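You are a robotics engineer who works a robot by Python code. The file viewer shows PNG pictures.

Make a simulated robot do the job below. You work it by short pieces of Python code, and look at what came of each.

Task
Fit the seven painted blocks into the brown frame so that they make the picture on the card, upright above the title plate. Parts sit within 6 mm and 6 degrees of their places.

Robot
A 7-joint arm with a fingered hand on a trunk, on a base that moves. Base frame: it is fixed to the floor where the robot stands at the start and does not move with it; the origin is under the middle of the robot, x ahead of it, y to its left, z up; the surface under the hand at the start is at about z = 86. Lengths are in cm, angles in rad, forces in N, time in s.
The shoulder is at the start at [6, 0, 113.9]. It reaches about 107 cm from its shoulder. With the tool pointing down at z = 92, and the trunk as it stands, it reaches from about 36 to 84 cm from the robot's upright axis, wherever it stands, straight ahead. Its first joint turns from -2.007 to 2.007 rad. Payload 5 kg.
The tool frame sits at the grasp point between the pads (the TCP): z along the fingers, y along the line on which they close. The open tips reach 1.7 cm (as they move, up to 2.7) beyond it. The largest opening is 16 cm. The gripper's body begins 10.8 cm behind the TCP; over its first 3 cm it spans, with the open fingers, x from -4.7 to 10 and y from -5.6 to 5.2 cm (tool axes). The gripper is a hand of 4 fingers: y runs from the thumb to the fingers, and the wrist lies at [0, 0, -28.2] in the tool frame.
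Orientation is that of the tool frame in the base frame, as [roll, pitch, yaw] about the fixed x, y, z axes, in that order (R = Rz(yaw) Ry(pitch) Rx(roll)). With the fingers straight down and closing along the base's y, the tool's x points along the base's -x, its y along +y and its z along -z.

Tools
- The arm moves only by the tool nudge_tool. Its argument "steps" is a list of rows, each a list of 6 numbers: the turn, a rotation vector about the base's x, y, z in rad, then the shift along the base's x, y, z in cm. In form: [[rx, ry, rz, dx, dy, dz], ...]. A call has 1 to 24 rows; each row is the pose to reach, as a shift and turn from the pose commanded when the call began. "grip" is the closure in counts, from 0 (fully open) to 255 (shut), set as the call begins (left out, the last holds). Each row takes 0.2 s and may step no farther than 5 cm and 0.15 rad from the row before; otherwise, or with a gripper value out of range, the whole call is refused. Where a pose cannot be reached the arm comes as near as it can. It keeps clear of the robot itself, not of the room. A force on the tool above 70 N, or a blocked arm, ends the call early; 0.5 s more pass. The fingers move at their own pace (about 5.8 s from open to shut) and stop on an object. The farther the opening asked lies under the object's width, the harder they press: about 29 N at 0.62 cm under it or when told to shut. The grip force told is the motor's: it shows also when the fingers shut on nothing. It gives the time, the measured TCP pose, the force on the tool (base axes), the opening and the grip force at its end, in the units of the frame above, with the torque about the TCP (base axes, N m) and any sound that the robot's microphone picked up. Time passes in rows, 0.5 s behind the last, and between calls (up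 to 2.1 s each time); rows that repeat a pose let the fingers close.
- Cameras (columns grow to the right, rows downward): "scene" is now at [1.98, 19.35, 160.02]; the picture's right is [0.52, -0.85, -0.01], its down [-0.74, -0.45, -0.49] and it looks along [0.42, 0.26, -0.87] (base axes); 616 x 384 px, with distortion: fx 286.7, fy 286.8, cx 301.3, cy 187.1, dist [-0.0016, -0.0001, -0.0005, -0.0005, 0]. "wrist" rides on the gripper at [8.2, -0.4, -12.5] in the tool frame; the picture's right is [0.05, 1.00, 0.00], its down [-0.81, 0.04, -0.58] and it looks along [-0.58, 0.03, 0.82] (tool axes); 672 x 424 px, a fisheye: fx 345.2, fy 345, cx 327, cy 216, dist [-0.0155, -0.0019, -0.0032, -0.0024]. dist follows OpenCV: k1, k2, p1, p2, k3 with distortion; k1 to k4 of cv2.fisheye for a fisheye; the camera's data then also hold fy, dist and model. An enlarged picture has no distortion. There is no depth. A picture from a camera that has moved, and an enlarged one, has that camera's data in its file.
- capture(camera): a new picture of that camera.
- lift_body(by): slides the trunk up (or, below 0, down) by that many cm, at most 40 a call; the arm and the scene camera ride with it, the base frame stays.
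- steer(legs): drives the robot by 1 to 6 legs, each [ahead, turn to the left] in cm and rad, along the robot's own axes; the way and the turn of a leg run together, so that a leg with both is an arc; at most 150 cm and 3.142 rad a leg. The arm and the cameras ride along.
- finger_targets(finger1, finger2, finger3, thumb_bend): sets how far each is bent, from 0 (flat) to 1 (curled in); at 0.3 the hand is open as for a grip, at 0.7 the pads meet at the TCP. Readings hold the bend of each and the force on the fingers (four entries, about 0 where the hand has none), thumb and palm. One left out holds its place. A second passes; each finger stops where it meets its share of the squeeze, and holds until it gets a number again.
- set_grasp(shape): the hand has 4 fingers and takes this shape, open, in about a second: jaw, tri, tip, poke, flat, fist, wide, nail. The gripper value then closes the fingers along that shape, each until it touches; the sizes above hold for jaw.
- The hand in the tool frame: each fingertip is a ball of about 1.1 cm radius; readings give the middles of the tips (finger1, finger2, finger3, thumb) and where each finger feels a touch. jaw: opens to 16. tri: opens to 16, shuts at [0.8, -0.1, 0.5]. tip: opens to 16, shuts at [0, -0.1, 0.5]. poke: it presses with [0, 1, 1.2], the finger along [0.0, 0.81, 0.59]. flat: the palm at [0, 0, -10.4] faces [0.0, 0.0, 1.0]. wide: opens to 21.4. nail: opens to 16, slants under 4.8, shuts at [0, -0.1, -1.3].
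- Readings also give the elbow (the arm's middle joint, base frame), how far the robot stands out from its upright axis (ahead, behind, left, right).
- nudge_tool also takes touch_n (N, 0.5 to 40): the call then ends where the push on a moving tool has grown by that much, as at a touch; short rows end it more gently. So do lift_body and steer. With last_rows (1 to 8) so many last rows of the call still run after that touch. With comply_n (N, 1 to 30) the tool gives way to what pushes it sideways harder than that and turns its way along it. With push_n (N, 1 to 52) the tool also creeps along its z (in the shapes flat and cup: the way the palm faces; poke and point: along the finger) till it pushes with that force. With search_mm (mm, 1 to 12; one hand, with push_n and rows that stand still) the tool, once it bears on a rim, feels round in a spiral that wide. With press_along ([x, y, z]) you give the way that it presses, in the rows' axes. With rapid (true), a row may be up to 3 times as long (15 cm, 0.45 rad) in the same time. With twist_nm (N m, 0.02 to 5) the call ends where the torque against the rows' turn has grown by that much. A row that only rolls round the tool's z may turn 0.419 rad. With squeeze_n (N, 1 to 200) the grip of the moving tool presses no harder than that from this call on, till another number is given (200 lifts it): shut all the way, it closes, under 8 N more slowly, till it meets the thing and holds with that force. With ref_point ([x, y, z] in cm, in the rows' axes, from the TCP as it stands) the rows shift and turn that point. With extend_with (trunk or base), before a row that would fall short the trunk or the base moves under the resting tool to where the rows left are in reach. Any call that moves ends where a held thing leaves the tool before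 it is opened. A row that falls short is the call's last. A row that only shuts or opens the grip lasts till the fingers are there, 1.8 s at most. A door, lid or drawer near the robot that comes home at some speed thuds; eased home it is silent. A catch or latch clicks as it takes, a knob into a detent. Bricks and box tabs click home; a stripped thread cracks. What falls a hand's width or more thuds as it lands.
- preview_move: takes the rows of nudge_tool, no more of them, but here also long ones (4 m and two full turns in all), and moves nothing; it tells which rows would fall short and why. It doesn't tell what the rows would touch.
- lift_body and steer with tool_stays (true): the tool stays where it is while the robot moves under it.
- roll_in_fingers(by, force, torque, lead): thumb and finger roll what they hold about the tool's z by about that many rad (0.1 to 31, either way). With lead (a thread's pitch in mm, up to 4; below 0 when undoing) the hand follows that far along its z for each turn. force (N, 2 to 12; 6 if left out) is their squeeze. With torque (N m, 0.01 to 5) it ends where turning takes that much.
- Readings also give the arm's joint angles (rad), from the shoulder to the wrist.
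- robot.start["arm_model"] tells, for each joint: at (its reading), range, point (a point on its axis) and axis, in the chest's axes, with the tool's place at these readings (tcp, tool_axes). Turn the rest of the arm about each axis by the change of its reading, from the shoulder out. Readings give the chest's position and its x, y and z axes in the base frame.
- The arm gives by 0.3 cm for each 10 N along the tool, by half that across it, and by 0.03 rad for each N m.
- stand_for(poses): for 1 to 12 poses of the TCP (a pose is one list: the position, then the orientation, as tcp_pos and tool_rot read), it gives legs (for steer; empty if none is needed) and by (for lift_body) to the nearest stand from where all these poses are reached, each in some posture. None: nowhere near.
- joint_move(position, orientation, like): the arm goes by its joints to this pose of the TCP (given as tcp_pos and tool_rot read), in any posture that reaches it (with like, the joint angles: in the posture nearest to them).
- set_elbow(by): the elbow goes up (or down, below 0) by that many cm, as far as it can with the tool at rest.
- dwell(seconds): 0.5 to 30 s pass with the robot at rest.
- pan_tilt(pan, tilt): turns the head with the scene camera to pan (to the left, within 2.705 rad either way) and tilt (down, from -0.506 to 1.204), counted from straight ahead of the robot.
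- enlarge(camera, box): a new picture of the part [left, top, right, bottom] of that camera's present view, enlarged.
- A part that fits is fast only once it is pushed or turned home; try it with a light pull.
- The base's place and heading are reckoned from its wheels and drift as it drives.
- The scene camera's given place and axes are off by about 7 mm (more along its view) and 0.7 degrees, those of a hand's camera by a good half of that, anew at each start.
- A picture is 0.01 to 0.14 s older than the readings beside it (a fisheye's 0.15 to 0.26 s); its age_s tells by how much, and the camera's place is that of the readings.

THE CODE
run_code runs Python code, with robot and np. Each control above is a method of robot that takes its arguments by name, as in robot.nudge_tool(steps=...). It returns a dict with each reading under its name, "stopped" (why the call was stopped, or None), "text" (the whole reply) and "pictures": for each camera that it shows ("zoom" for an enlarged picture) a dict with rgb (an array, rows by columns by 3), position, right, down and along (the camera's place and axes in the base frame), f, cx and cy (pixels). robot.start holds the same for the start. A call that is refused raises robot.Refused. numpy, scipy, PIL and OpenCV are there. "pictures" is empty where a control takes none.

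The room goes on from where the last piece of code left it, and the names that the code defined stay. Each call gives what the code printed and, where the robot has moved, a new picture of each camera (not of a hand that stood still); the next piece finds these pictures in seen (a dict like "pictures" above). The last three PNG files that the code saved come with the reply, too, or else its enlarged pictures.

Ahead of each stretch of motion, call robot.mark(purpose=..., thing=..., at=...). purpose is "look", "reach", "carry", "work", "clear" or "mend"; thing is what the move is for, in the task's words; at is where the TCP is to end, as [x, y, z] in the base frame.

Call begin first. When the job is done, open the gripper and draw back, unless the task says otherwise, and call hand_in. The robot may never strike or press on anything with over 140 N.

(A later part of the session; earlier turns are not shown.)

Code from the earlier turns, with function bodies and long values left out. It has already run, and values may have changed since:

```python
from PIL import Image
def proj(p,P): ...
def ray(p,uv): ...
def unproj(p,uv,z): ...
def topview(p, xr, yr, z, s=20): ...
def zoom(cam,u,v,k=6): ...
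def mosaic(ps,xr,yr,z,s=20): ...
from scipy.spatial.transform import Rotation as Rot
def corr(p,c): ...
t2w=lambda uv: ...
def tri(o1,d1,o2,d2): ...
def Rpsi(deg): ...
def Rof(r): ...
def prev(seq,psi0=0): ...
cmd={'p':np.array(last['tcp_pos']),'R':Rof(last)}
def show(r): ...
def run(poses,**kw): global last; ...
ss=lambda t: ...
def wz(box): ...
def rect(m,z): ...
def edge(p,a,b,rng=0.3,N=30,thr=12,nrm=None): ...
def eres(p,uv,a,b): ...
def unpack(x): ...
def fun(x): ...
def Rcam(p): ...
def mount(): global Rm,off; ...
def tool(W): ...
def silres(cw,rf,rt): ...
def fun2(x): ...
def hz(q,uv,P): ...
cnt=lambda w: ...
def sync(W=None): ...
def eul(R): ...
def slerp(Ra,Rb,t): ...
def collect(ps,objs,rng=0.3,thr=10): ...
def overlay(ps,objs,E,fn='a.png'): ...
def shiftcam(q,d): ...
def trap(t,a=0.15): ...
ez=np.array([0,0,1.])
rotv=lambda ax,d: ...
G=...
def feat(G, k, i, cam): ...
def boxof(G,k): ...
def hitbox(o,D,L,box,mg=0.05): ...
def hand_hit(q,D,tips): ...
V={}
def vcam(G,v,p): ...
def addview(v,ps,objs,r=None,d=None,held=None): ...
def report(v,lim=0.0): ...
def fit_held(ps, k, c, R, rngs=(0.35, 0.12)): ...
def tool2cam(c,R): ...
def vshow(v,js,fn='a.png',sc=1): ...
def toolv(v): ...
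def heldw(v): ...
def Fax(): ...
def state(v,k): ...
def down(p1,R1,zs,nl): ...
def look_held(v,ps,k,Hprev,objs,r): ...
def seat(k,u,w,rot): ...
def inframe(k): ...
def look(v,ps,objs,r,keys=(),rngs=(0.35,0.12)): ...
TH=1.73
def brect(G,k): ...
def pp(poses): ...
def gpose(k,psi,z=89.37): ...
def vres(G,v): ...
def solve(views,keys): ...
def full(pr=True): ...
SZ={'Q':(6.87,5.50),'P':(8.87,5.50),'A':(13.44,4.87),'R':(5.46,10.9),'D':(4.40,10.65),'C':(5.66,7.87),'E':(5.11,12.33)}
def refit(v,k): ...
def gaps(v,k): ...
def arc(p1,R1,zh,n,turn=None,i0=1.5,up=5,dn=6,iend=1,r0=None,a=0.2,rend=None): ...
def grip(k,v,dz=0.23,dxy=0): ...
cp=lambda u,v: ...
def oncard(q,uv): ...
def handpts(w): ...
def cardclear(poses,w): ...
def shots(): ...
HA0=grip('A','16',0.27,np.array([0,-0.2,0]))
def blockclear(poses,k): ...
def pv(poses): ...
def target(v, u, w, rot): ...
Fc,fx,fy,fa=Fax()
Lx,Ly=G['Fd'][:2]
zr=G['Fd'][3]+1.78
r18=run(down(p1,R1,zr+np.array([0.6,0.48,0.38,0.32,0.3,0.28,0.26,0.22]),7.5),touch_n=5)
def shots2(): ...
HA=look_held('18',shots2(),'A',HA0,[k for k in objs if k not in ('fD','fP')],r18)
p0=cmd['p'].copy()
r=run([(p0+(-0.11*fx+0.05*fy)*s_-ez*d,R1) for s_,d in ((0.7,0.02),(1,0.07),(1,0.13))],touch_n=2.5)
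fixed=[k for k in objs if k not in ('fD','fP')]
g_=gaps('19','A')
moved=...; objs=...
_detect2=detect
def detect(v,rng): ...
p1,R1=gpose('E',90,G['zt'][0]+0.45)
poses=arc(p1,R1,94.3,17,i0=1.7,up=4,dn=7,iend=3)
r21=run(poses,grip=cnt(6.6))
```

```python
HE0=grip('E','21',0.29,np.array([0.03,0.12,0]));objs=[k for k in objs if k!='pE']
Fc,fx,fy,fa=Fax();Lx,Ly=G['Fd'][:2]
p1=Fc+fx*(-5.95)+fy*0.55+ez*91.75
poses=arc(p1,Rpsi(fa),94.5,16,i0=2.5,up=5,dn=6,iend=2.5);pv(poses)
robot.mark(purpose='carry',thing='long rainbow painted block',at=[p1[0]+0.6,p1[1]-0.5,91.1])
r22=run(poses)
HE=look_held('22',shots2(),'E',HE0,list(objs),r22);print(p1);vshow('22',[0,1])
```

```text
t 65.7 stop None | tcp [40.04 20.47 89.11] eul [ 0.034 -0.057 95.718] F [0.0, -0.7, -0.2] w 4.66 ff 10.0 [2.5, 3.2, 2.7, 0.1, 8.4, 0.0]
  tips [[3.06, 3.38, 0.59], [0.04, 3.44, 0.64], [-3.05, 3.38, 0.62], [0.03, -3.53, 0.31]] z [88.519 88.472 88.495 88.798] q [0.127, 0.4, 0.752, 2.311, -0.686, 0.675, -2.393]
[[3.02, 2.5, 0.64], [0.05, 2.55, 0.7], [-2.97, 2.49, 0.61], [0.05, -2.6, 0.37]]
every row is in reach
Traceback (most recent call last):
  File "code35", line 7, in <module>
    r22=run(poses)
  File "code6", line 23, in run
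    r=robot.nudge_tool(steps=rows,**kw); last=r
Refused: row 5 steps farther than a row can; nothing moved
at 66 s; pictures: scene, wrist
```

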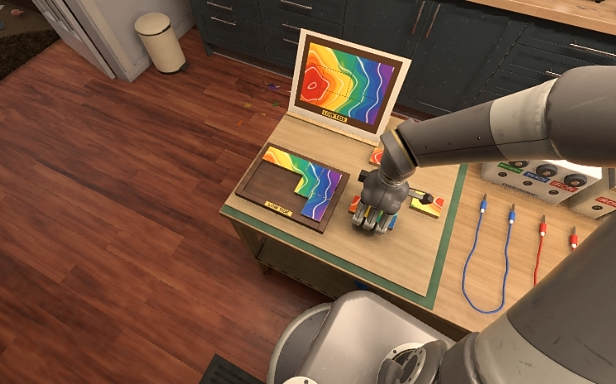

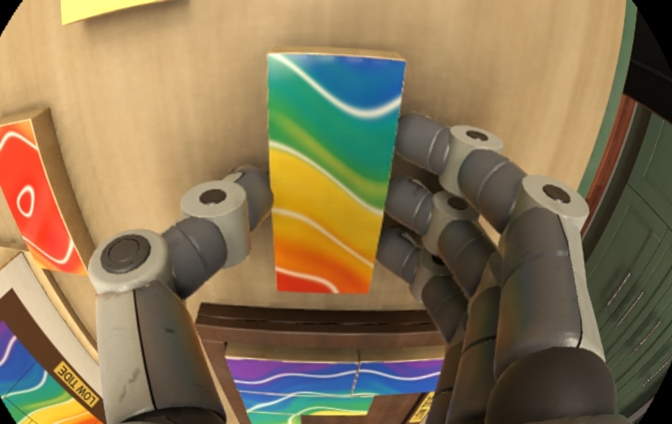

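```python
def pathclear(poses,k):
    # least distance of the held block's underside to the other blocks along the path
    L,Wd=max(SZ[k])/2,min(SZ[k])/2
    h=np.array([[a*L,b*Wd,1.95] for a in np.linspace(-1,1,25) for b in np.linspace(-1,1,11)]);out=[]
    for p,R in poses:
        P=p+h@R.T;m=9
        for kk in objs:
            if kk[0] in 'pf':
                c,RR,hh=boxof(G,kk);m=min(m,np.linalg.norm(np.maximum(np.abs((P-c)@RR)-hh,0),axis=1).min())
        out.append(round(float(m),1))
    return out
poses=arc(p1,Rpsi(fa+90),94.5,16,i0=2.5,up=5,dn=6,iend=2.5);pv(poses);c=pathclear(poses,'E');print(c);assert min(c)>=0.4
r22=run(poses)
HE=look_held('22',shots2(),'E',HE0,list(objs),r22);print(p1);vshow('22',[0,1])
```

```text
every row is in reach
[4.4, 4.4, 4.8, 4.6, 3.3, 2.3, 2.3, 2.3, 2.3, 2.3, 2.1, 1.6, 1.0, 0.6, 0.6, 0.6]
t 69.4 stop None | tcp [30.2  43.64 91.73] eul [-0.32  -0.286 96.119] F [0.4, 0.0, -1.1] w 4.66 ff 9.8 [2.7, 3.4, 3.0, 0.0, 8.9, 0.1]
  tips [[3.06, 3.38, 0.59], [0.03, 3.31, 0.64], [-3.05, 3.38, 0.62], [0.03, -3.53, 0.31]] z [91.106 91.071 91.106 91.44 ] q [-0.461, 0.572, 0.768, 1.981, -0.819, 0.934, -1.936]
held [-0.    -0.004  0.017] [-0.079 -0.169  0.068] [(0, 26, -0.002), (1, 30, -0.001), (2, 30, -0.001), (3, 30, -0.0)]
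22 [-0.046  0.004  0.021] [-0.087  0.184 -0.034] n 34 med 0.012 []
tool [30.343 43.57  91.825] [-0.128 -0.169 96.022] block eul [-0.018 -0.502  0.293] in tool [ 0.031 -0.066  1.048]
bottom corners (fx,fy,z-rim) [[-3.31, 6.76, 0.66], [-3.25, -5.57, 0.67], [-8.36, -5.59, 0.62], [-8.42, 6.74, 0.62]] walls [ 8.04  11.828]
[30.311 43.504 91.75 ]
at 69 s; pictures: scene, wrist, a.png
```

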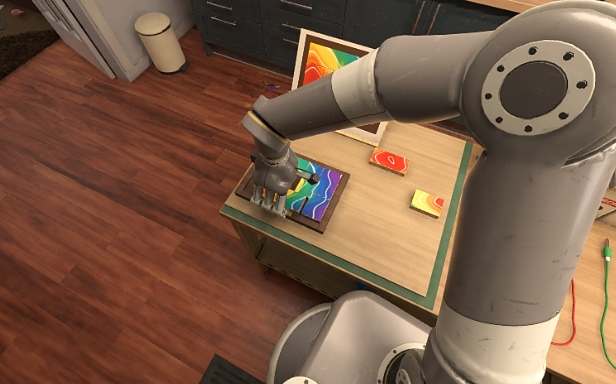

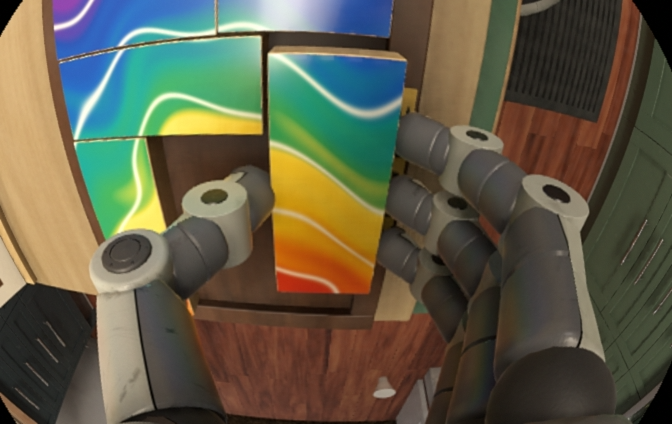

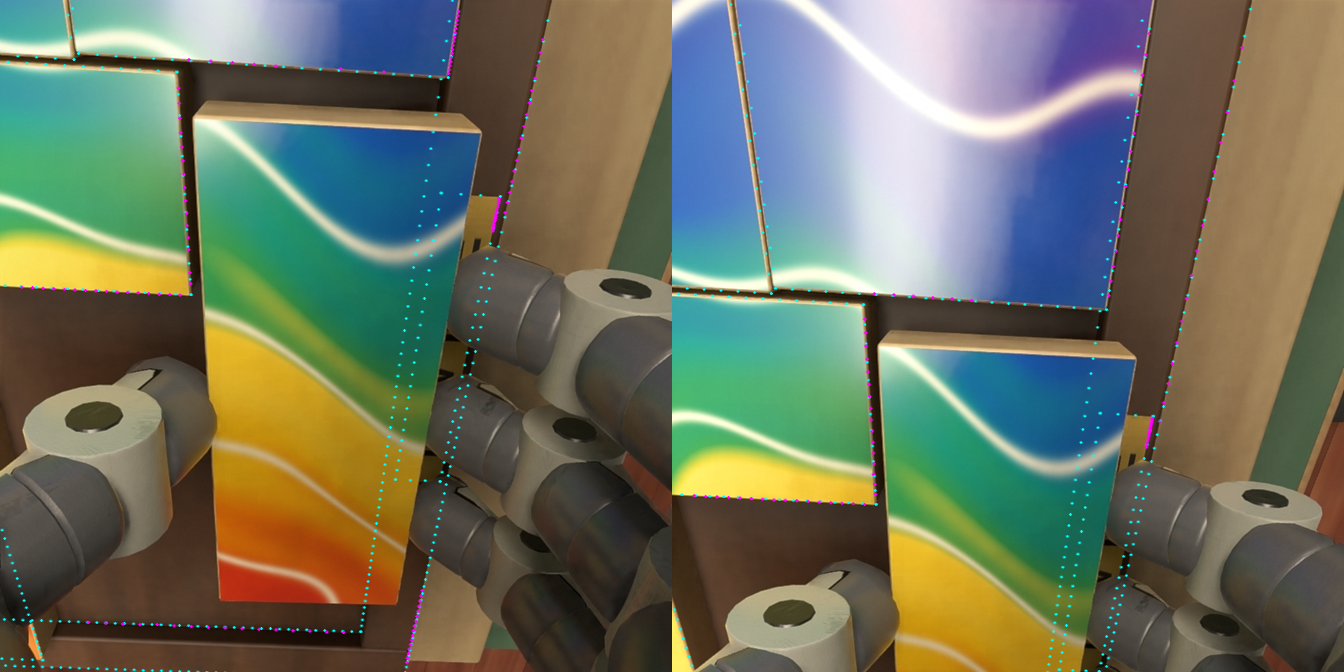

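```python
def target(v,u,w,rot):
    Fc,fx,fy,fa=Fax();c,R=heldw(v);tp,tR=toolv(v);by=Rot.from_matrix(R).as_euler('xyz',degrees=True)[2]
    c=c-R[:,2]*TH/2
    R1=rotv(ez,(fa+rot-by+180)%360-180)@tR;p=Fc+u*fx+w*fy+R1@tR.T@(tp-c);p[2]=tp[2];cmd['p'],cmd['R']=tp,tR
    return p,R1
zr=G['Fd'][3]+1.78;uE,wE=-Lx/2+2.555+0.07,-0.05
p1,R1=target('22',uE,wE,0);print(p1,eul(R1))
r23=run(down(p1,R1,zr+np.array([0.68,0.55,0.42,0.32,0.25,0.2]),5.5),touch_n=4)
fixed=[k for k in objs if k not in ('fD','fQ')]
HE=look_held('23',shots2(),'E',HE0,fixed,r23);vshow('23',[0,1])
```

```text
[30.825 42.982 91.825] [-0.128 -0.169 95.729]
t 70.7 stop None | tcp [30.77 43.   91.15] eul [-0.149 -0.229 95.546] F [-1.1, 0.0, 0.2] w 4.66 ff 10.0 [2.7, 3.5, 2.9, 0.0, 8.8, 0.0]
  tips [[3.06, 3.38, 0.59], [0.03, 3.31, 0.64], [-3.05, 3.38, 0.62], [0.03, -3.53, 0.31]] z [90.539 90.501 90.533 90.849] q [-0.45, 0.579, 0.759, 1.988, -0.82, 0.918, -1.934]
held [-0.    -0.003  0.014] [-0.061 -0.184  0.054] [(0, 24, -0.002), (1, 30, -0.001), (2, 30, 0.001), (3, 30, 0.0)]
23 [0.005 0.054 0.16 ] [-0.097  0.347  0.071] n 24 med 0.013 [(5, 'O', 1, -0.07, -0.08)]
tool [30.887 43.025 91.277] [ 0.204 -0.098 95.646] block eul [-0.07  -0.185 -0.096] in tool [ 0.03  -0.066  1.051]
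bottom corners (fx,fy,z-rim) [[-2.79, 6.15, 0.09], [-2.82, -6.18, 0.11], [-7.93, -6.17, 0.09], [-7.9, 6.16, 0.08]] walls [ 8.04  11.828]
at 71 s; pictures: scene, wrist, a.png
```

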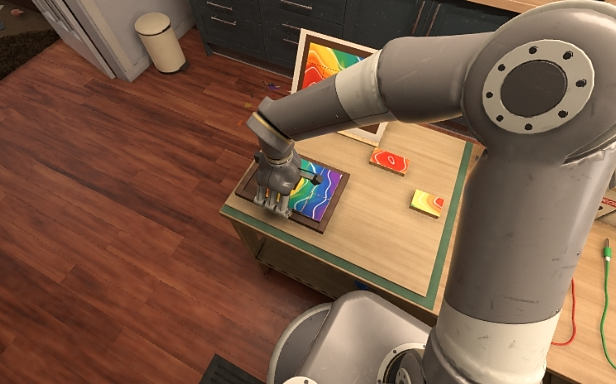

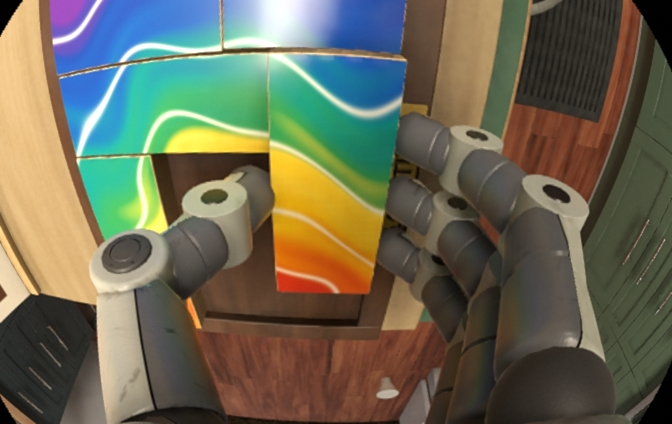

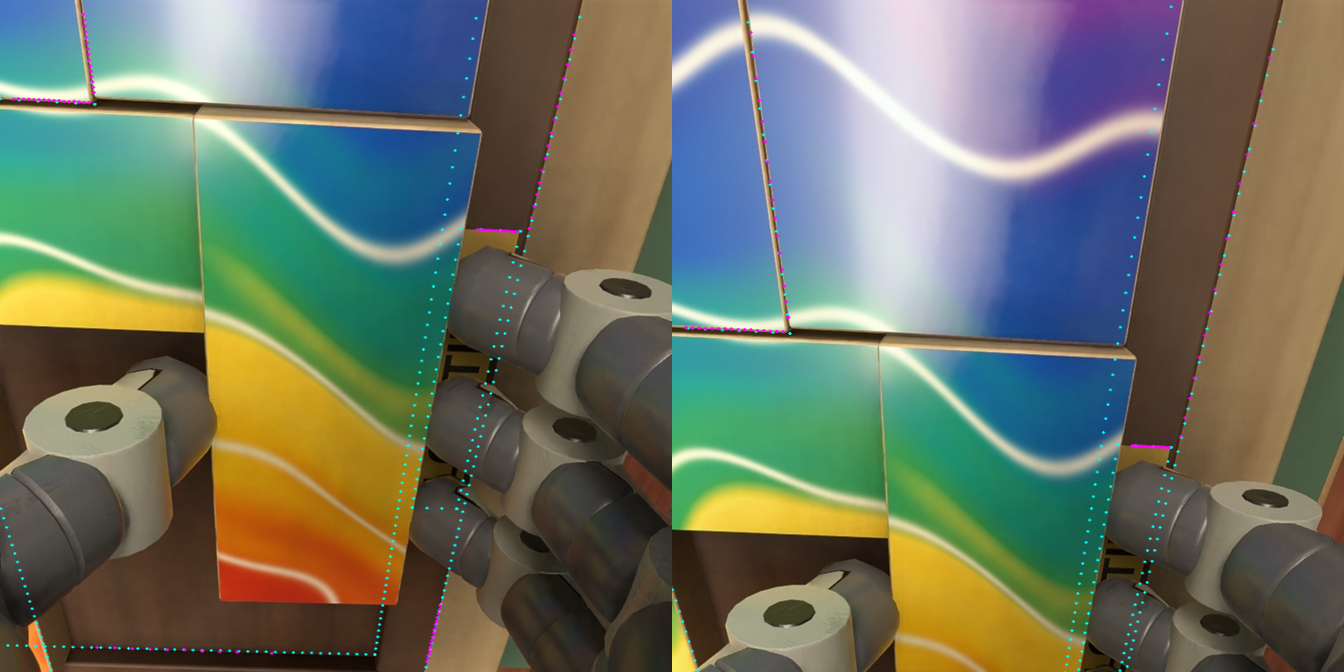

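```python
cmd['p'],cmd['R']=toolv('23');p0=cmd['p'].copy();R1=cmd['R']
r=run([(p0+(-0.05*fx-0.03*fy)*s_-ez*d,R1) for s_,d in ((0.6,0.06),(1,0.13),(1,0.18))],touch_n=2.5)
look_held('24',shots2(),'E',HE0,fixed,r);g_=gaps('24','E');print(g_)
if g_[0]>-Lx/2+0.02:
    robot.mark(purpose='clear',thing='long rainbow painted block',at=[p0[0],p0[1],95])
    r25=run([(cmd['p'],cmd['R'])],grip=cnt(6.0))
    moved('D');seat('E',(g_[0]+g_[1])/2,(g_[2]+g_[3])/2,0);objs=objs+['fE']
    look('25',shots2(),objs,r25,['fE','fD'],rngs=(0.25,0.08));[inframe(k) for k in 'ED'];vshow('25',[0,4])
else: vshow('24',[0,1])
```

```text
t 72.0 stop stopped in row 3: the force on the tool changed by as much as was asked; the commanded pose now lies on the row's line, as far along as the tool got | tcp [30.78 42.89 91.08] eul [-0.149 -0.229 95.546] F [0.0, -1.1, -0.4] w 4.66 ff 9.8 [2.7, 4.6, 2.8, 0.1, 9.2, 0.1]
  tips [[3.06, 3.38, 0.59], [0.03, 3.31, 0.64], [-3.05, 3.38, 0.62], [0.03, -3.53, 0.31]] z [90.469 90.431 90.463 90.779] q [-0.449, 0.578, 0.759, 1.991, -0.82, 0.916, -1.932]
held [-0.005  0.006 -0.005] [ 0.152 -0.284  0.003] [(0, 24, -0.002), (1, 30, -0.0), (2, 30, 0.0), (3, 30, -0.0)]
24 [ 0.184  0.028 -0.008] [-0.204  0.451  0.056] n 23 med 0.017 [(0, 'I', 3, -0.06, -0.02), (3, 'fP', 1, -0.1, -0.07), (4, 'I', 3, -0.06, -0.02), (5, 'O', 1, -0.05, -0.06)]
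tool [30.916 42.939 91.228] [ 0.235 -0.09  95.535] block eul [ 0.135 -0.254 -0.257] in tool [ 0.018 -0.062  1.07 ]
bottom corners (fx,fy,z-rim) [[-2.76, 6.07, 0.05], [-2.82, -6.26, 0.02], [-7.93, -6.24, -0.0], [-7.87, 6.09, 0.03]] walls [ 8.04  11.828]
(np.float64(-7.926080524269952), np.float64(-2.7609544114703692), np.float64(-6.263273033546944), np.float64(6.089510689192922))
t 73.1 stop None | tcp [30.77 42.92 91.09] eul [-0.149 -0.229 95.546] F [-0.3, 0.6, -0.2] w 5.87 ff 0.0 [0.0, 0.1, 0.0, 0.0, 0.0, 0.0]
  tips [[3.01, 4.0, 0.58], [0.06, 4.09, 0.72], [-3.03, 4.04, 0.54], [0.01, -4.14, 0.48]] z [90.488 90.359 90.552 90.621] q [-0.45, 0.578, 0.759, 1.99, -0.82, 0.916, -1.93]
25 [ 0.076 -0.027 -0.088] [0.019 0.149 0.038] n 48 med 0.004 [(0, 'I', 3, -0.06, -0.04), (4, 'I', 3, -0.06, -0.04)]
tool [30.868 42.963 91.183] [-0.099 -0.283 95.514]
E rot -0.15 [[-2.73, 6.11], [-2.77, -6.22], [-7.88, -6.21], [-7.84, 6.12]]
D rot 89.74 [[-2.74, -1.73], [7.91, -1.78], [7.89, -6.18], [-2.76, -6.13]]
at 73 s; pictures: scene, wrist, a.png
```

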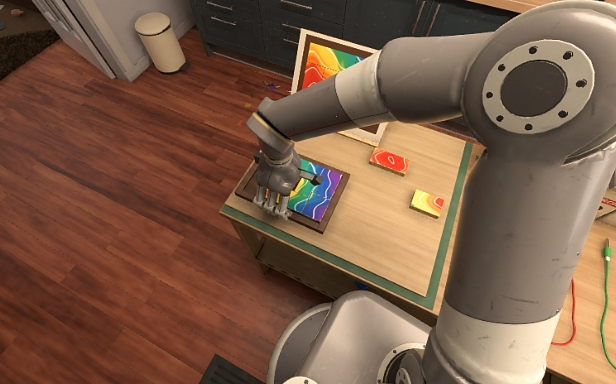

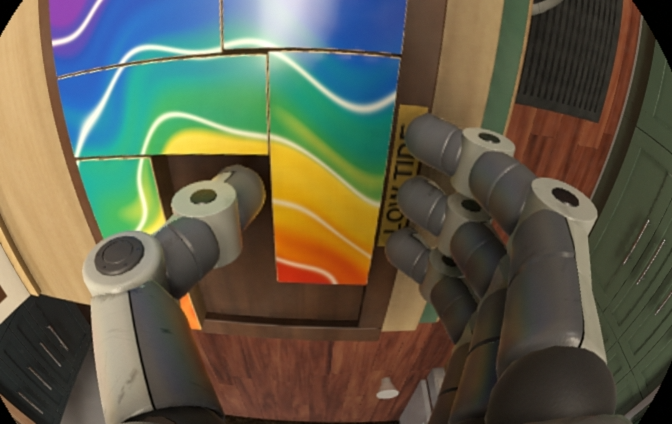

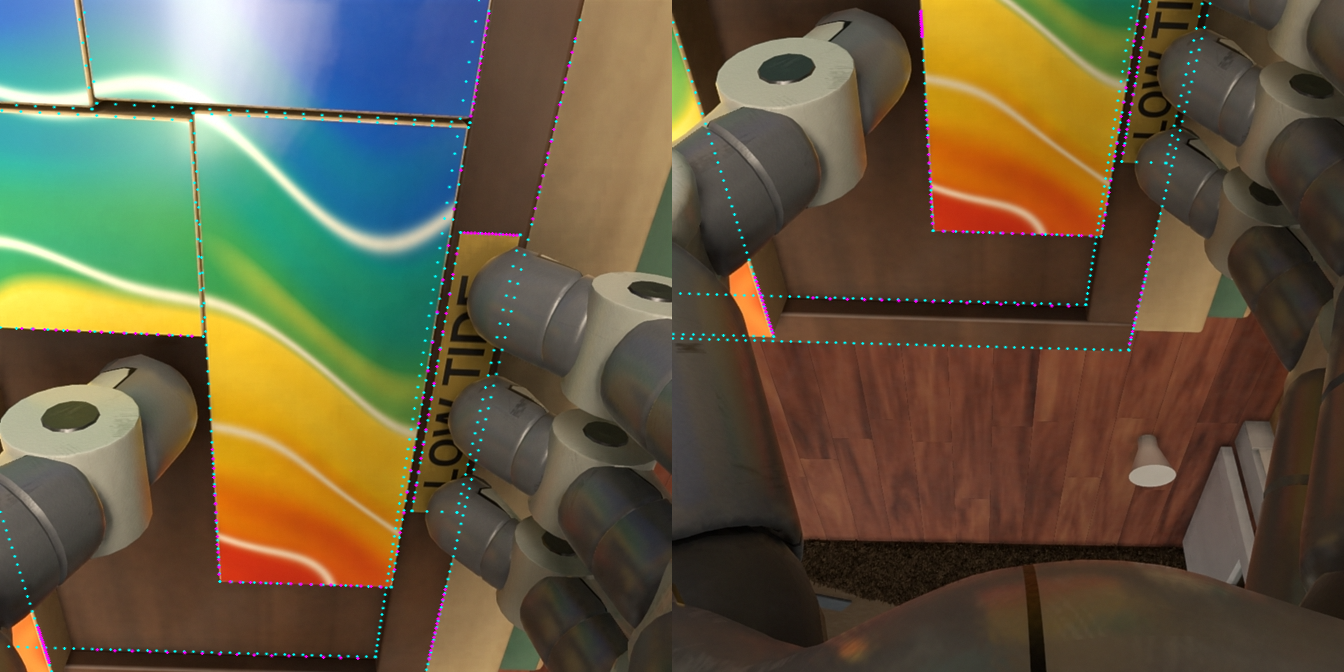

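```python
p0=cmd['p'].copy();R1=cmd['R']
robot.mark(purpose='work',thing='long rainbow painted block',at=list(p0-0.62*fx))
r26=run([(p0-d*fx+0.04*ez,R1) for d in (0.15,0.34,0.47,0.56,0.62)],touch_n=3)
moved('E');G['fE'][:2]-=0.12*fx[:2]
look('26',shots2(),objs,r26,['fE'],rngs=(0.25,0.08));full();report('26',0.05);[inframe(k) for k in 'EDA'];vshow('26',[0,4]);print(toolv('26')[0])
```

```text
t 74.5 stop None | tcp [30.15 43.01 91.15] eul [-0.149 -0.229 95.546] F [0.1, 1.8, 0.9] w 5.9 ff 0.0 [0.0, 0.0, 0.1, 0.0, 0.6, 0.0]
  tips [[3.01, 4.0, 0.58], [0.04, 4.02, 0.75], [-3.03, 4.04, 0.54], [-0.05, -4.35, 0.36]] z [90.548 90.389 90.612 90.801] q [-0.457, 0.571, 0.763, 2.002, -0.819, 0.909, -1.916]
26 [ 0.067 -0.047  0.1  ] [-0.042  0.008  0.06 ] n 39 med 0.006 []
tool [30.296 42.904 91.165] [-0.234 -0.185 95.552]
cost 479.6567336056705
{'cw': [-0.213, -0.087, 0.088, -0.01, -0.0, 0.004], 'zt': [89.013], 'zs': [90.276], 'F': [36.29, 43.565, 0.101], 'Fd': [16.059, 23.661, 1.785, 89.27, 88.513], 'T': [-8.926, -0.005, 1.306, 7.987], 'bl': [-0.0], 'pA': [69.312, 18.696, 0.145], 'pR': [57.925, 23.191, 0.1], 'pQ': [59.806, 9.816, 0.102], 'pD': [48.968, 22.287, 0.103], 'pC': [50.343, 8.84, 0.102], 'pE': [40.146, 20.383, 0.102], 'pP': [30.38, 22.901, 0.102], 'sA': [13.398, 4.855], 'sR': [5.435, 10.879], 'sQ': [6.811, 5.44], 'sD': [4.333, 10.624], 'sC': [5.648, 7.852], 'sE': [5.051, 12.335], 'sP': [8.847, 5.428], 'fQ': [32.745, 34.139, 0.098], 'fP': [40.586, 35.025, 3.247], 'fD': [39.223, 39.895, 1.668], 'fD1': [39.121, 40.117, 1.702], 'fP1': [40.589, 35.014, 3.242], 'fA': [41.171, 49.108, 1.672], 'fD2': [39.126, 39.92, 1.674], 'fE': [30.891, 42.909, 0.098], 'fE1': [31.008, 42.965, 0.099]}
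26 [ 0.059 -0.048  0.078] [ 0.015 -0.003  0.04 ] n 39 med 0.003 []
E rot -0.21 [[-2.86, 6.05], [-2.9, -6.28], [-8.01, -6.26], [-7.97, 6.07]]
D rot 89.79 [[-2.77, -1.73], [7.88, -1.77], [7.86, -6.17], [-2.79, -6.13]]
A rot 90.02 [[2.98, 11.74], [7.85, 11.74], [7.85, -1.7], [2.98, -1.7]]
[30.292 42.916 91.151]
at 74 s; pictures: scene, wrist, a.png
```

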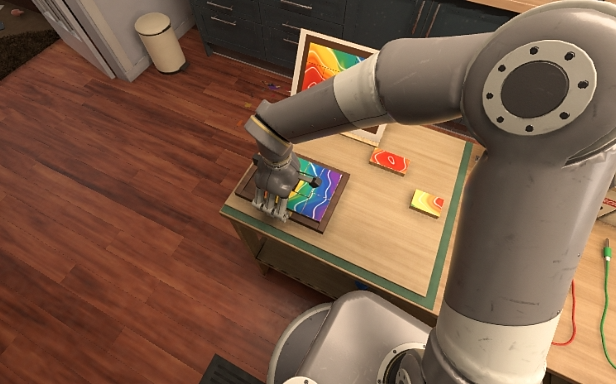

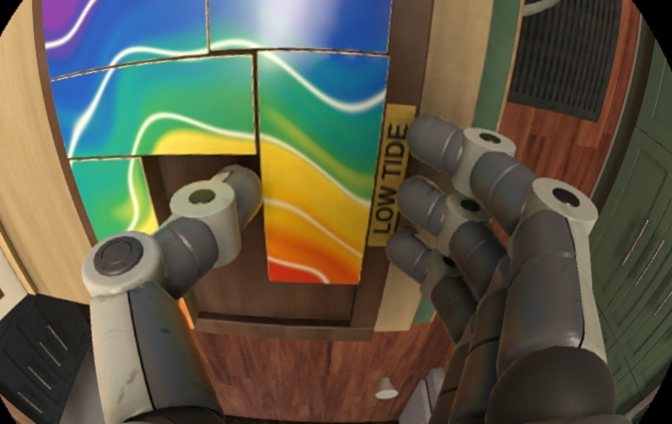

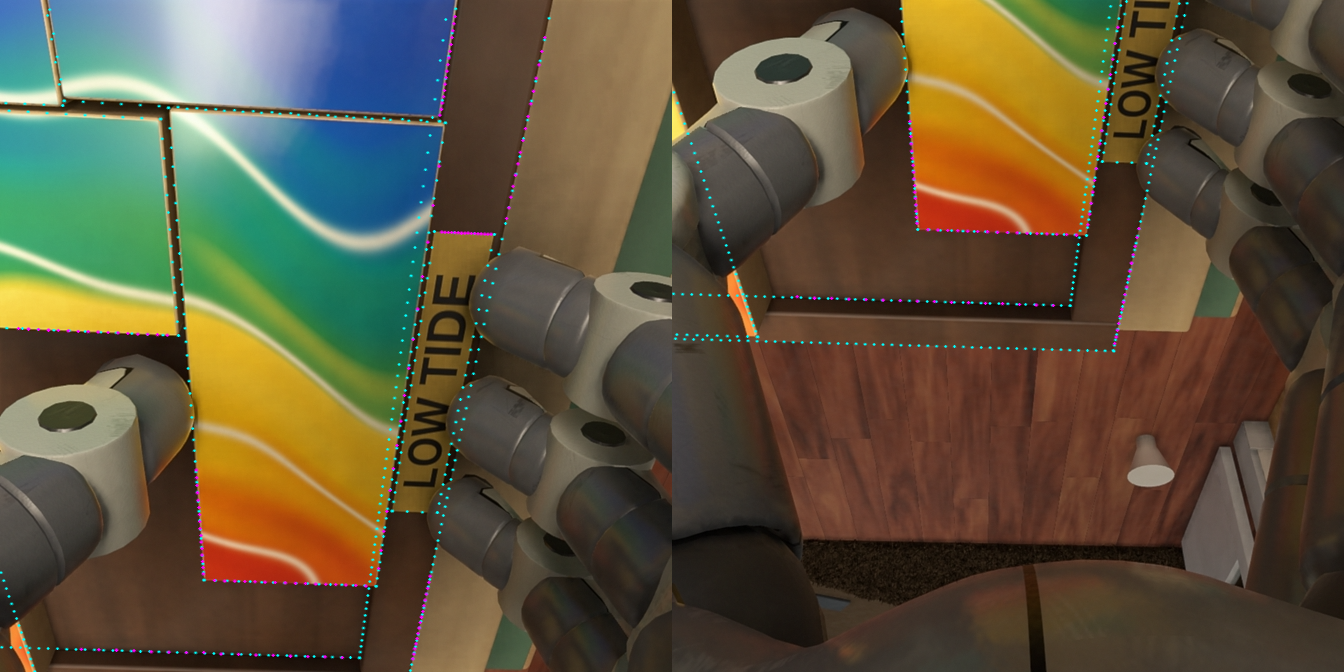

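```python
cmd['p'],cmd['R']=toolv('26');Fc,fx,fy,fa=Fax();Lx,Ly=G['Fd'][:2]
p1,R1=gpose('R',90,G['zt'][0]+0.45);p1=p1+1.25*fy
poses=arc(p1,R1,94.3,18,i0=1.5,up=4,dn=7,iend=3)
for i,d in enumerate((0.25,0.3,0.15)): poses[i][0][:]+=d*fx
pv(poses);c=cardclear(poses,6.9);print(c);assert min(c)>1.5
robot.mark(purpose='reach',thing='red painted block',at=list(p1))
r27=run(poses,grip=cnt(6.9))
look('27',shots2(),objs,r27);print(p1,eul(R1));full();report('27',0.05);print(toolv('27')[0]);vshow('27',[0,4])
ZS=[zoom('scene',u,v) for u,v in ((290,170),(290,205))]
addview('S27',ZS,list(objs),d=G['vS0']);V['S27']['k']=2
for rng in (0.3,0.12): detect('S27',rng);solve(['S27'],[])
full(False);report('S27',0.05);[inframe(k) for k in 'QPDAE']
Image.fromarray(mosaic([vcam(G,'S27',p) for p in ZS],(23,50),(27,60),G['zs'][0],33)).save('b.png')
```

```text
every row is in reach
[23.1, 23.3, 23.0, 21.9, 20.0, 17.8, 15.4, 12.9, 10.3, 7.8, 5.5, 3.6, 2.5, 2.3, 2.3, 2.2, 2.1, 2.1]
t 78.5 stop None | tcp [57.59 24.68 89.32] eul [-0.263  0.172 95.661] F [-1.0, 0.3, -0.3] w 6.78 ff 0.0 [0.0, 0.0, 0.1, 0.0, 0.0, 0.0]
  tips [[3.01, 4.45, 0.61], [-0.01, 4.47, 0.58], [-3.13, 4.51, 0.63], [0.07, -4.71, 0.41]] z [88.699 88.719 88.66  88.932] q [0.04, 0.717, 0.661, 1.758, -0.845, 1.0, -2.62]
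27 [-0.066 -0.085  0.03 ] [ 0.28  -0.151 -0.096] n 22 med 0.015 [(0, 'pR', 0, 0.07, 0.07), (1, 'pR', 0, 0.07, 0.07), (3, 'pR', 0, 0.07, 0.07), (4, 'pR', 0, 0.06, 0.07), (5, 'pR', 1, -0.07, -0.06), (6, 'pR', 0, 0.07, 0.08)]
tool [57.576 24.455 89.382] [-0.355 -0.034 95.591]
[57.799 24.434 89.463] [ 0.     0.    95.709]
cost 515.4384031223608
{'cw': [-0.211, -0.092, 0.088, -0.01, -0.001, 0.004], 'zt': [89.009], 'zs': [90.273], 'F': [36.288, 43.569, 0.101], 'Fd': [16.06, 23.663, 1.786, 89.267, 88.51], 'T': [-8.927, -0.006, 1.306, 7.989], 'bl': [0.001], 'pA': [69.277, 18.709, 0.146], 'pR': [57.905, 23.198, 0.102], 'pQ': [59.812, 9.824, 0.103], 'pD': [48.971, 22.294, 0.103], 'pC': [50.346, 8.843, 0.102], 'pE': [40.15, 20.386, 0.102], 'pP': [30.383, 22.901, 0.102], 'sA': [13.408, 4.857], 'sR': [5.367, 10.879], 'sQ': [6.808, 5.44], 'sD': [4.332, 10.624], 'sC': [5.653, 7.848], 'sE': [5.051, 12.335], 'sP': [8.848, 5.428], 'fQ': [32.744, 34.14, 0.098], 'fP': [40.585, 35.026, 3.247], 'fD': [39.222, 39.899, 1.669], 'fD1': [39.12, 40.121, 1.702], 'fP1': [40.589, 35.017, 3.242], 'fA': [41.168, 49.113, 1.673], 'fD2': [39.125, 39.923, 1.674], 'fE': [30.889, 42.912, 0.098], 'fE1': [31.006, 42.967, 0.099]}
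27 [-0.047 -0.064  0.03 ] [ 0.237 -0.114 -0.078] n 22 med 0.009 [(5, 'pR', 1, -0.06, -0.05)]
[57.584 24.466 89.377]
cost 526.6034488227784
S27 [ 1.536  0.112 -0.309] [0.113 0.456 0.346] n 26 med 0.014 [(1, 'T', 2, 0.05, 0.05)]
Q rot -0.2 [[-1.04, -6.28], [-1.06, -11.78], [-7.93, -11.76], [-7.91, -6.26]]
P rot 180.16 [[-1.02, -11.71], [-1.03, -6.21], [7.84, -6.18], [7.85, -11.68]]
D rot 89.84 [[-2.77, -1.72], [7.88, -1.75], [7.87, -6.15], [-2.78, -6.12]]
A rot 90.02 [[2.98, 11.74], [7.85, 11.74], [7.86, -1.7], [2.99, -1.7]]
E rot -0.15 [[-2.88, 6.05], [-2.91, -6.28], [-8.02, -6.27], [-7.99, 6.06]]
at 78 s; pictures: scene, wrist, a.png, b.png
```

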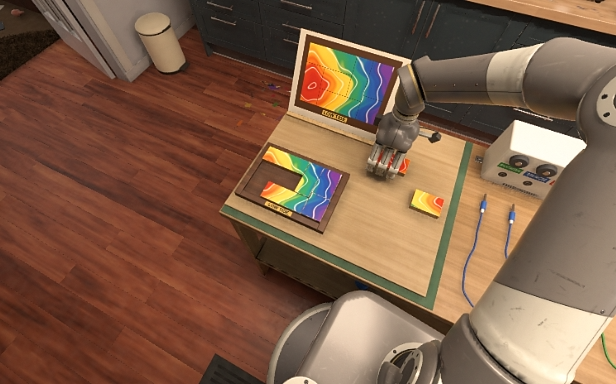

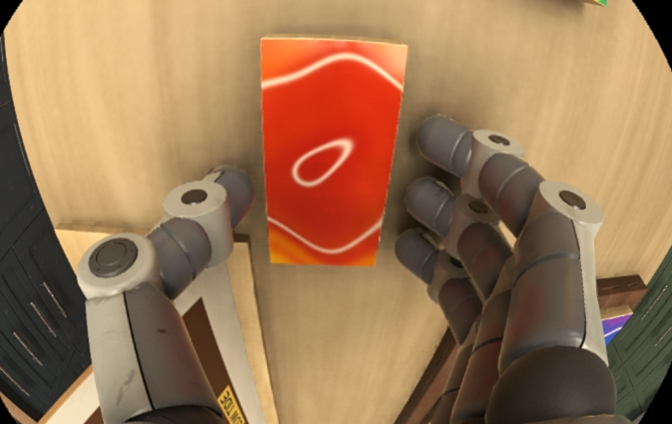

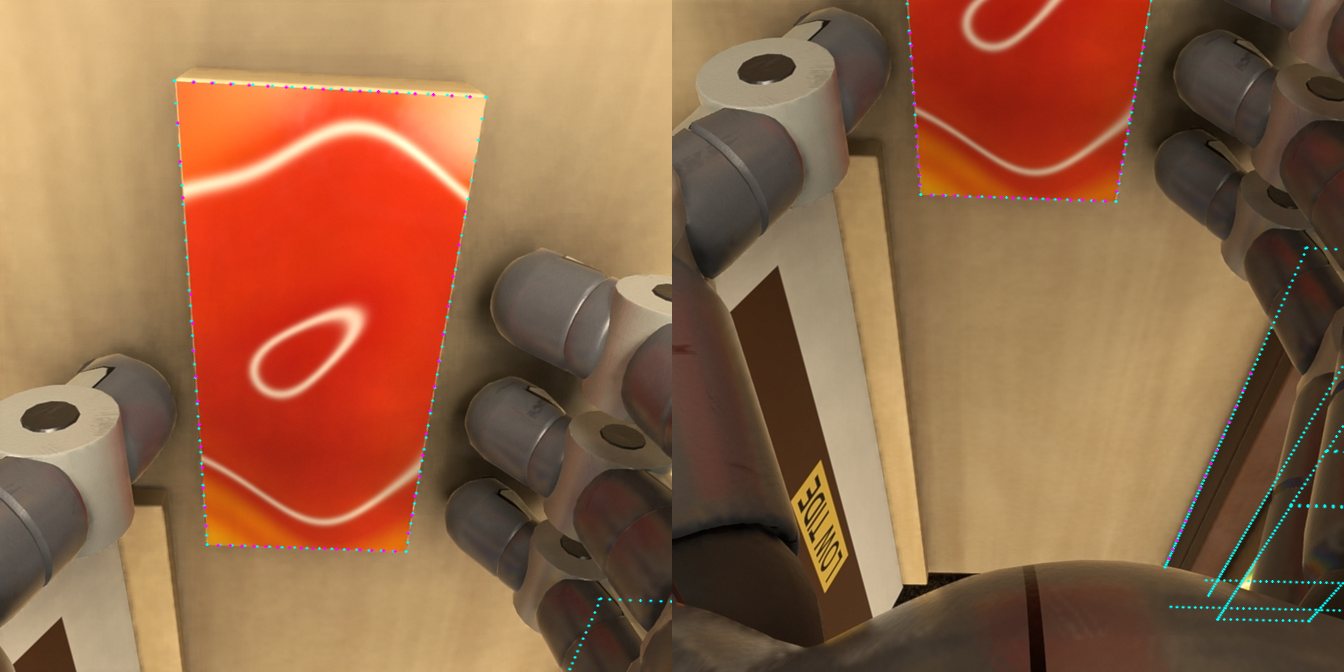

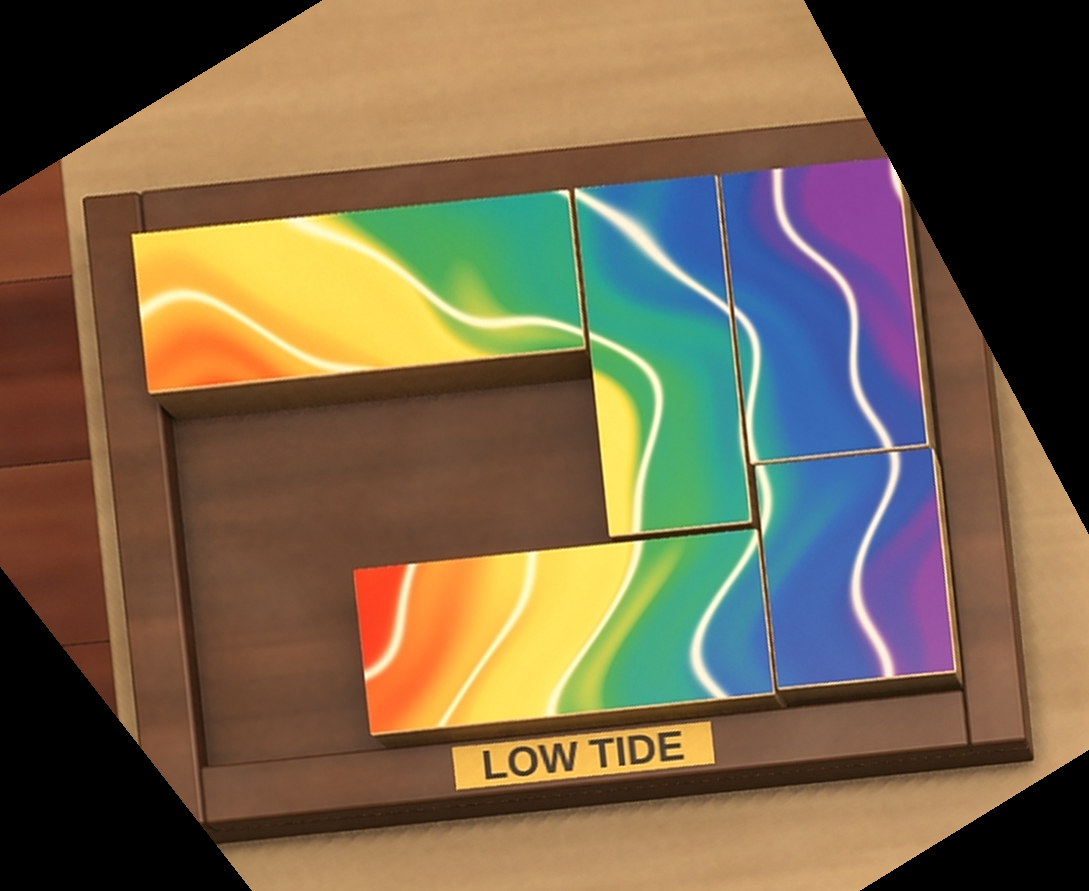

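```python
Fc,fx,fy,fa=Fax();Lx,Ly=G['Fd'][:2];SZ['R']=(5.43,10.9)
HR0=grip('R','27',0.23,np.array([0.15,0,0]));objs=[k for k in objs if k!='pR']
p1=Fc+fx*(-1.7)+fy*9.35+ez*91.8;p0=cmd['p'].copy();n=21
poses=arc(p1,Rpsi(fa),94.8,n,i0=2,up=5,dn=7,iend=2.7,r0=4,a=0.15,rend=3)
for i,(p,R) in enumerate(poses): p[0]=p0[0]+(p1[0]-p0[0])*ss((i+1-1.5)/15.5)
sh=[(p+R@[1.28,0,0],R) for p,R in poses]
c1,c2,c3=cardclear(poses,5.4),blockclear(sh,'R'),pathclear(sh,'R');print(c1,c2,c3);assert min(c1)>1.5 and min(c2)>1.5 and min(c3)>=0.4
pv(poses)
robot.mark(purpose='carry',thing='red painted block',at=[p1[0]+0.5,p1[1]-0.3,91.1])
r28=run(poses)
HR=look_held('28',shots2(),'R',HR0,list(objs),r28);print(p1);vshow('28',[0,3])
```

```text
t 79.9 stop None | tcp [57.72 24.49 89.19] eul [-0.263  0.057 95.661] F [0.3, 0.7, -0.4] w 4.94 ff 9.9 [2.8, 2.9, 2.9, 0.0, 8.7, 0.0]
  tips [[3.01, 3.64, 0.57], [-0.01, 3.61, 0.78], [-3.04, 3.59, 0.72], [-0.02, -3.74, 0.46]] z [88.606 88.393 88.45  88.747] q [0.04, 0.723, 0.66, 1.752, -0.846, 1.0, -2.621]
[[3.06, 2.67, 0.61], [-0.02, 2.71, 0.56], [-3.06, 2.69, 0.62], [0.01, -2.66, 0.43]]
[2.3, 2.5, 2.9, 3.4, 4.3, 5.7, 7.5, 9.5, 11.6, 13.8, 16.0, 18.2, 20.3, 22.1, 23.0, 23.0, 22.7, 22.4, 22.3, 22.3, 22.3] [2.5, 2.8, 3.9, 5.4, 6.7, 7.8, 9.1, 10.5, 12.1, 13.8, 15.5, 17.2, 18.8, 20.3, 21.5, 22.3, 22.6, 22.5, 22.5, 22.4, 22.4] [5.4, 5.3, 5.6, 6.6, 7.1, 5.6, 4.0, 2.6, 2.6, 2.6, 2.6, 2.6, 2.6, 2.6, 2.4, 2.0, 1.4, 0.9, 0.5, 0.5, 0.5]
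every row is in reach
t 84.3 stop None | tcp [33.78 52.78 91.75] eul [ 0.149 -0.057  6.336] F [0.0, 0.1, 0.3] w 4.91 ff 9.5 [3.1, 3.1, 3.2, 0.1, 9.4, 0.0]
  tips [[2.97, 3.51, 0.68], [-0.04, 3.54, 0.67], [-2.94, 3.39, 0.63], [-0.02, -3.74, 0.46]] z [91.076 91.089 91.132 91.28 ] q [-0.792, 0.682, 0.436, 1.634, -0.644, 1.047, -0.593]
held [-0.03  -0.001  0.051] [ 0.194 -0.308  0.081] [(0, 22, -0.002), (1, 30, -0.0), (2, 28, 0.001), (3, 21, -0.001)]
28 [0.05  0.064 0.106] [-0.038  0.112 -0.073] n 45 med 0.009 [(0, 'fE', 0, 0.05, 0.04), (0, 'fE', 2, -0.01, -0.06), (1, 'fE', 0, 0.05, 0.04), (1, 'fE', 2, -0.01, -0.05), (3, 'fD', 0, -0.05, -0.06), (6, 'fA', 3, 0.05, 0.05)]
tool [33.776 52.771 91.98 ] [0.188 0.05  6.251] block eul [  0.149   0.192 -89.478] in tool [ 1.277 -0.031  1.014]
bottom corners (fx,fy,z-rim) [[2.63, 6.71, 0.84], [-8.27, 6.61, 0.81], [-8.32, 12.04, 0.83], [2.58, 12.14, 0.86]] walls [ 8.031 11.833]
[33.65  52.701 91.8  ]
at 84 s; pictures: scene, wrist, a.png
```

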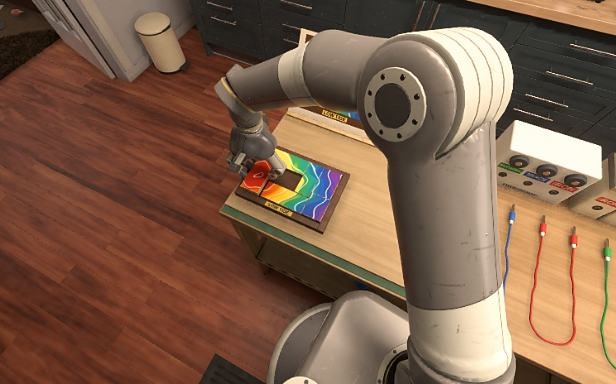

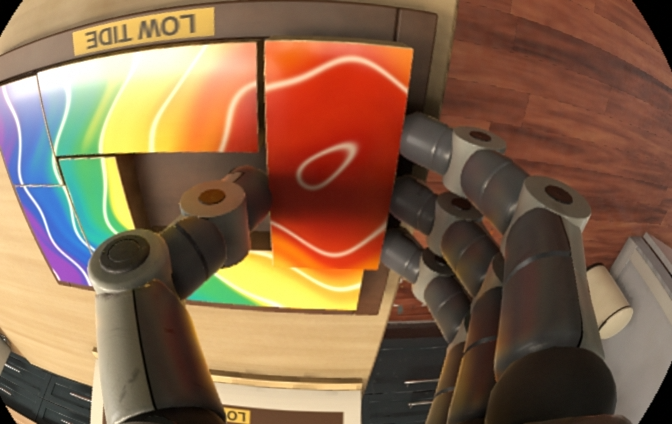

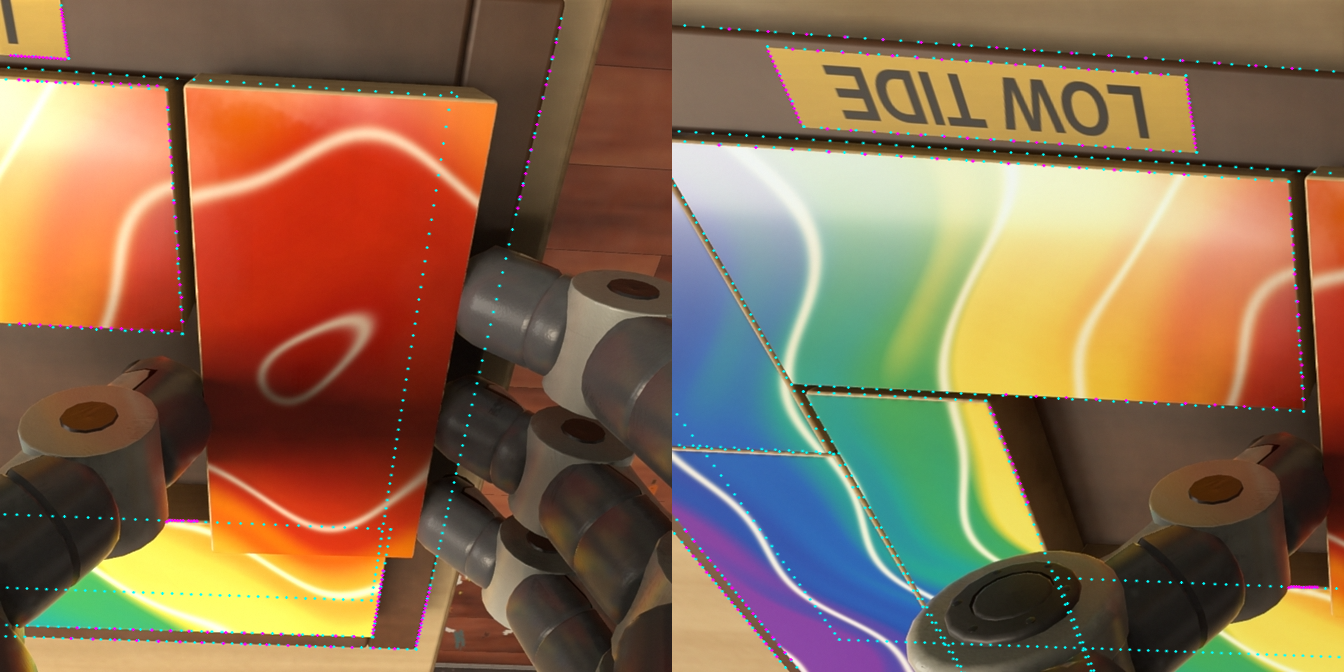

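```python
zr=G['Fd'][3]+1.8
p1,R1=target('28',-2.29,9.05,-90);print(p1,eul(R1))
r29=run(down(p1,R1,zr+np.array([0.76,0.56,0.4,0.3,0.25,0.22,0.2]),7),touch_n=4)
fixed=[k for k in objs if k not in ('fA',)]
HR=look_held('29',shots2(),'R',HR0,fixed,r29)
moved('A');G['fA'][:2]+=0.12*fx[:2];V['29']['objs']=list(objs)
for rng in (0.25,0.1): detect('29',rng);solve(['29'],['fA'])
report('29',0.05);inframe('A');vshow('29',[0,4])
```

```text
[34.361 52.494 91.98 ] [0.188 0.05  5.728]
t 85.9 stop None | tcp [34.27 52.42 91.12] eul [0.034 0.458 5.935] F [-0.5, 0.2, -0.1] w 4.91 ff 9.4 [3.2, 3.1, 3.1, 0.1, 9.5, 0.1]
  tips [[2.97, 3.51, 0.68], [-0.04, 3.54, 0.67], [-2.94, 3.39, 0.63], [-0.02, -3.74, 0.46]] z [90.466 90.452 90.469 90.658] q [-0.782, 0.695, 0.433, 1.632, -0.639, 1.042, -0.597]
held [-0.031 -0.003  0.053] [ 0.306 -0.251  0.032] [(0, 23, 0.001), (1, 30, -0.0), (2, 28, 0.0), (3, 15, -0.005)]
29 [ 0.146  0.047 -0.089] [-0.054  0.147 -0.059] n 31 med 0.011 [(0, 'fE', 2, -0.05, -0.06), (1, 'fE', 2, -0.02, -0.06), (3, 'fD', 0, -0.05, -0.05)]
tool [34.253 52.403 91.205] [0.079 0.469 5.772] block eul [ -0.159   0.14  -90.006] in tool [ 1.278 -0.029  1.012]
bottom corners (fx,fy,z-rim) [[3.03, 6.25, 0.05], [-7.87, 6.25, 0.08], [-7.87, 11.68, 0.09], [3.03, 11.68, 0.06]] walls [ 8.031 11.833]
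29 [ 0.144  0.046 -0.09 ] [-0.054  0.14  -0.06 ] n 41 med 0.008 [(0, 'fE', 2, -0.05, -0.06), (1, 'fE', 2, -0.02, -0.06), (3, 'fD', 0, -0.05, -0.05)]
A rot 89.97 [[3.02, 11.72], [7.89, 11.72], [7.89, -1.72], [3.02, -1.72]]
at 86 s; pictures: scene, wrist, a.png
```

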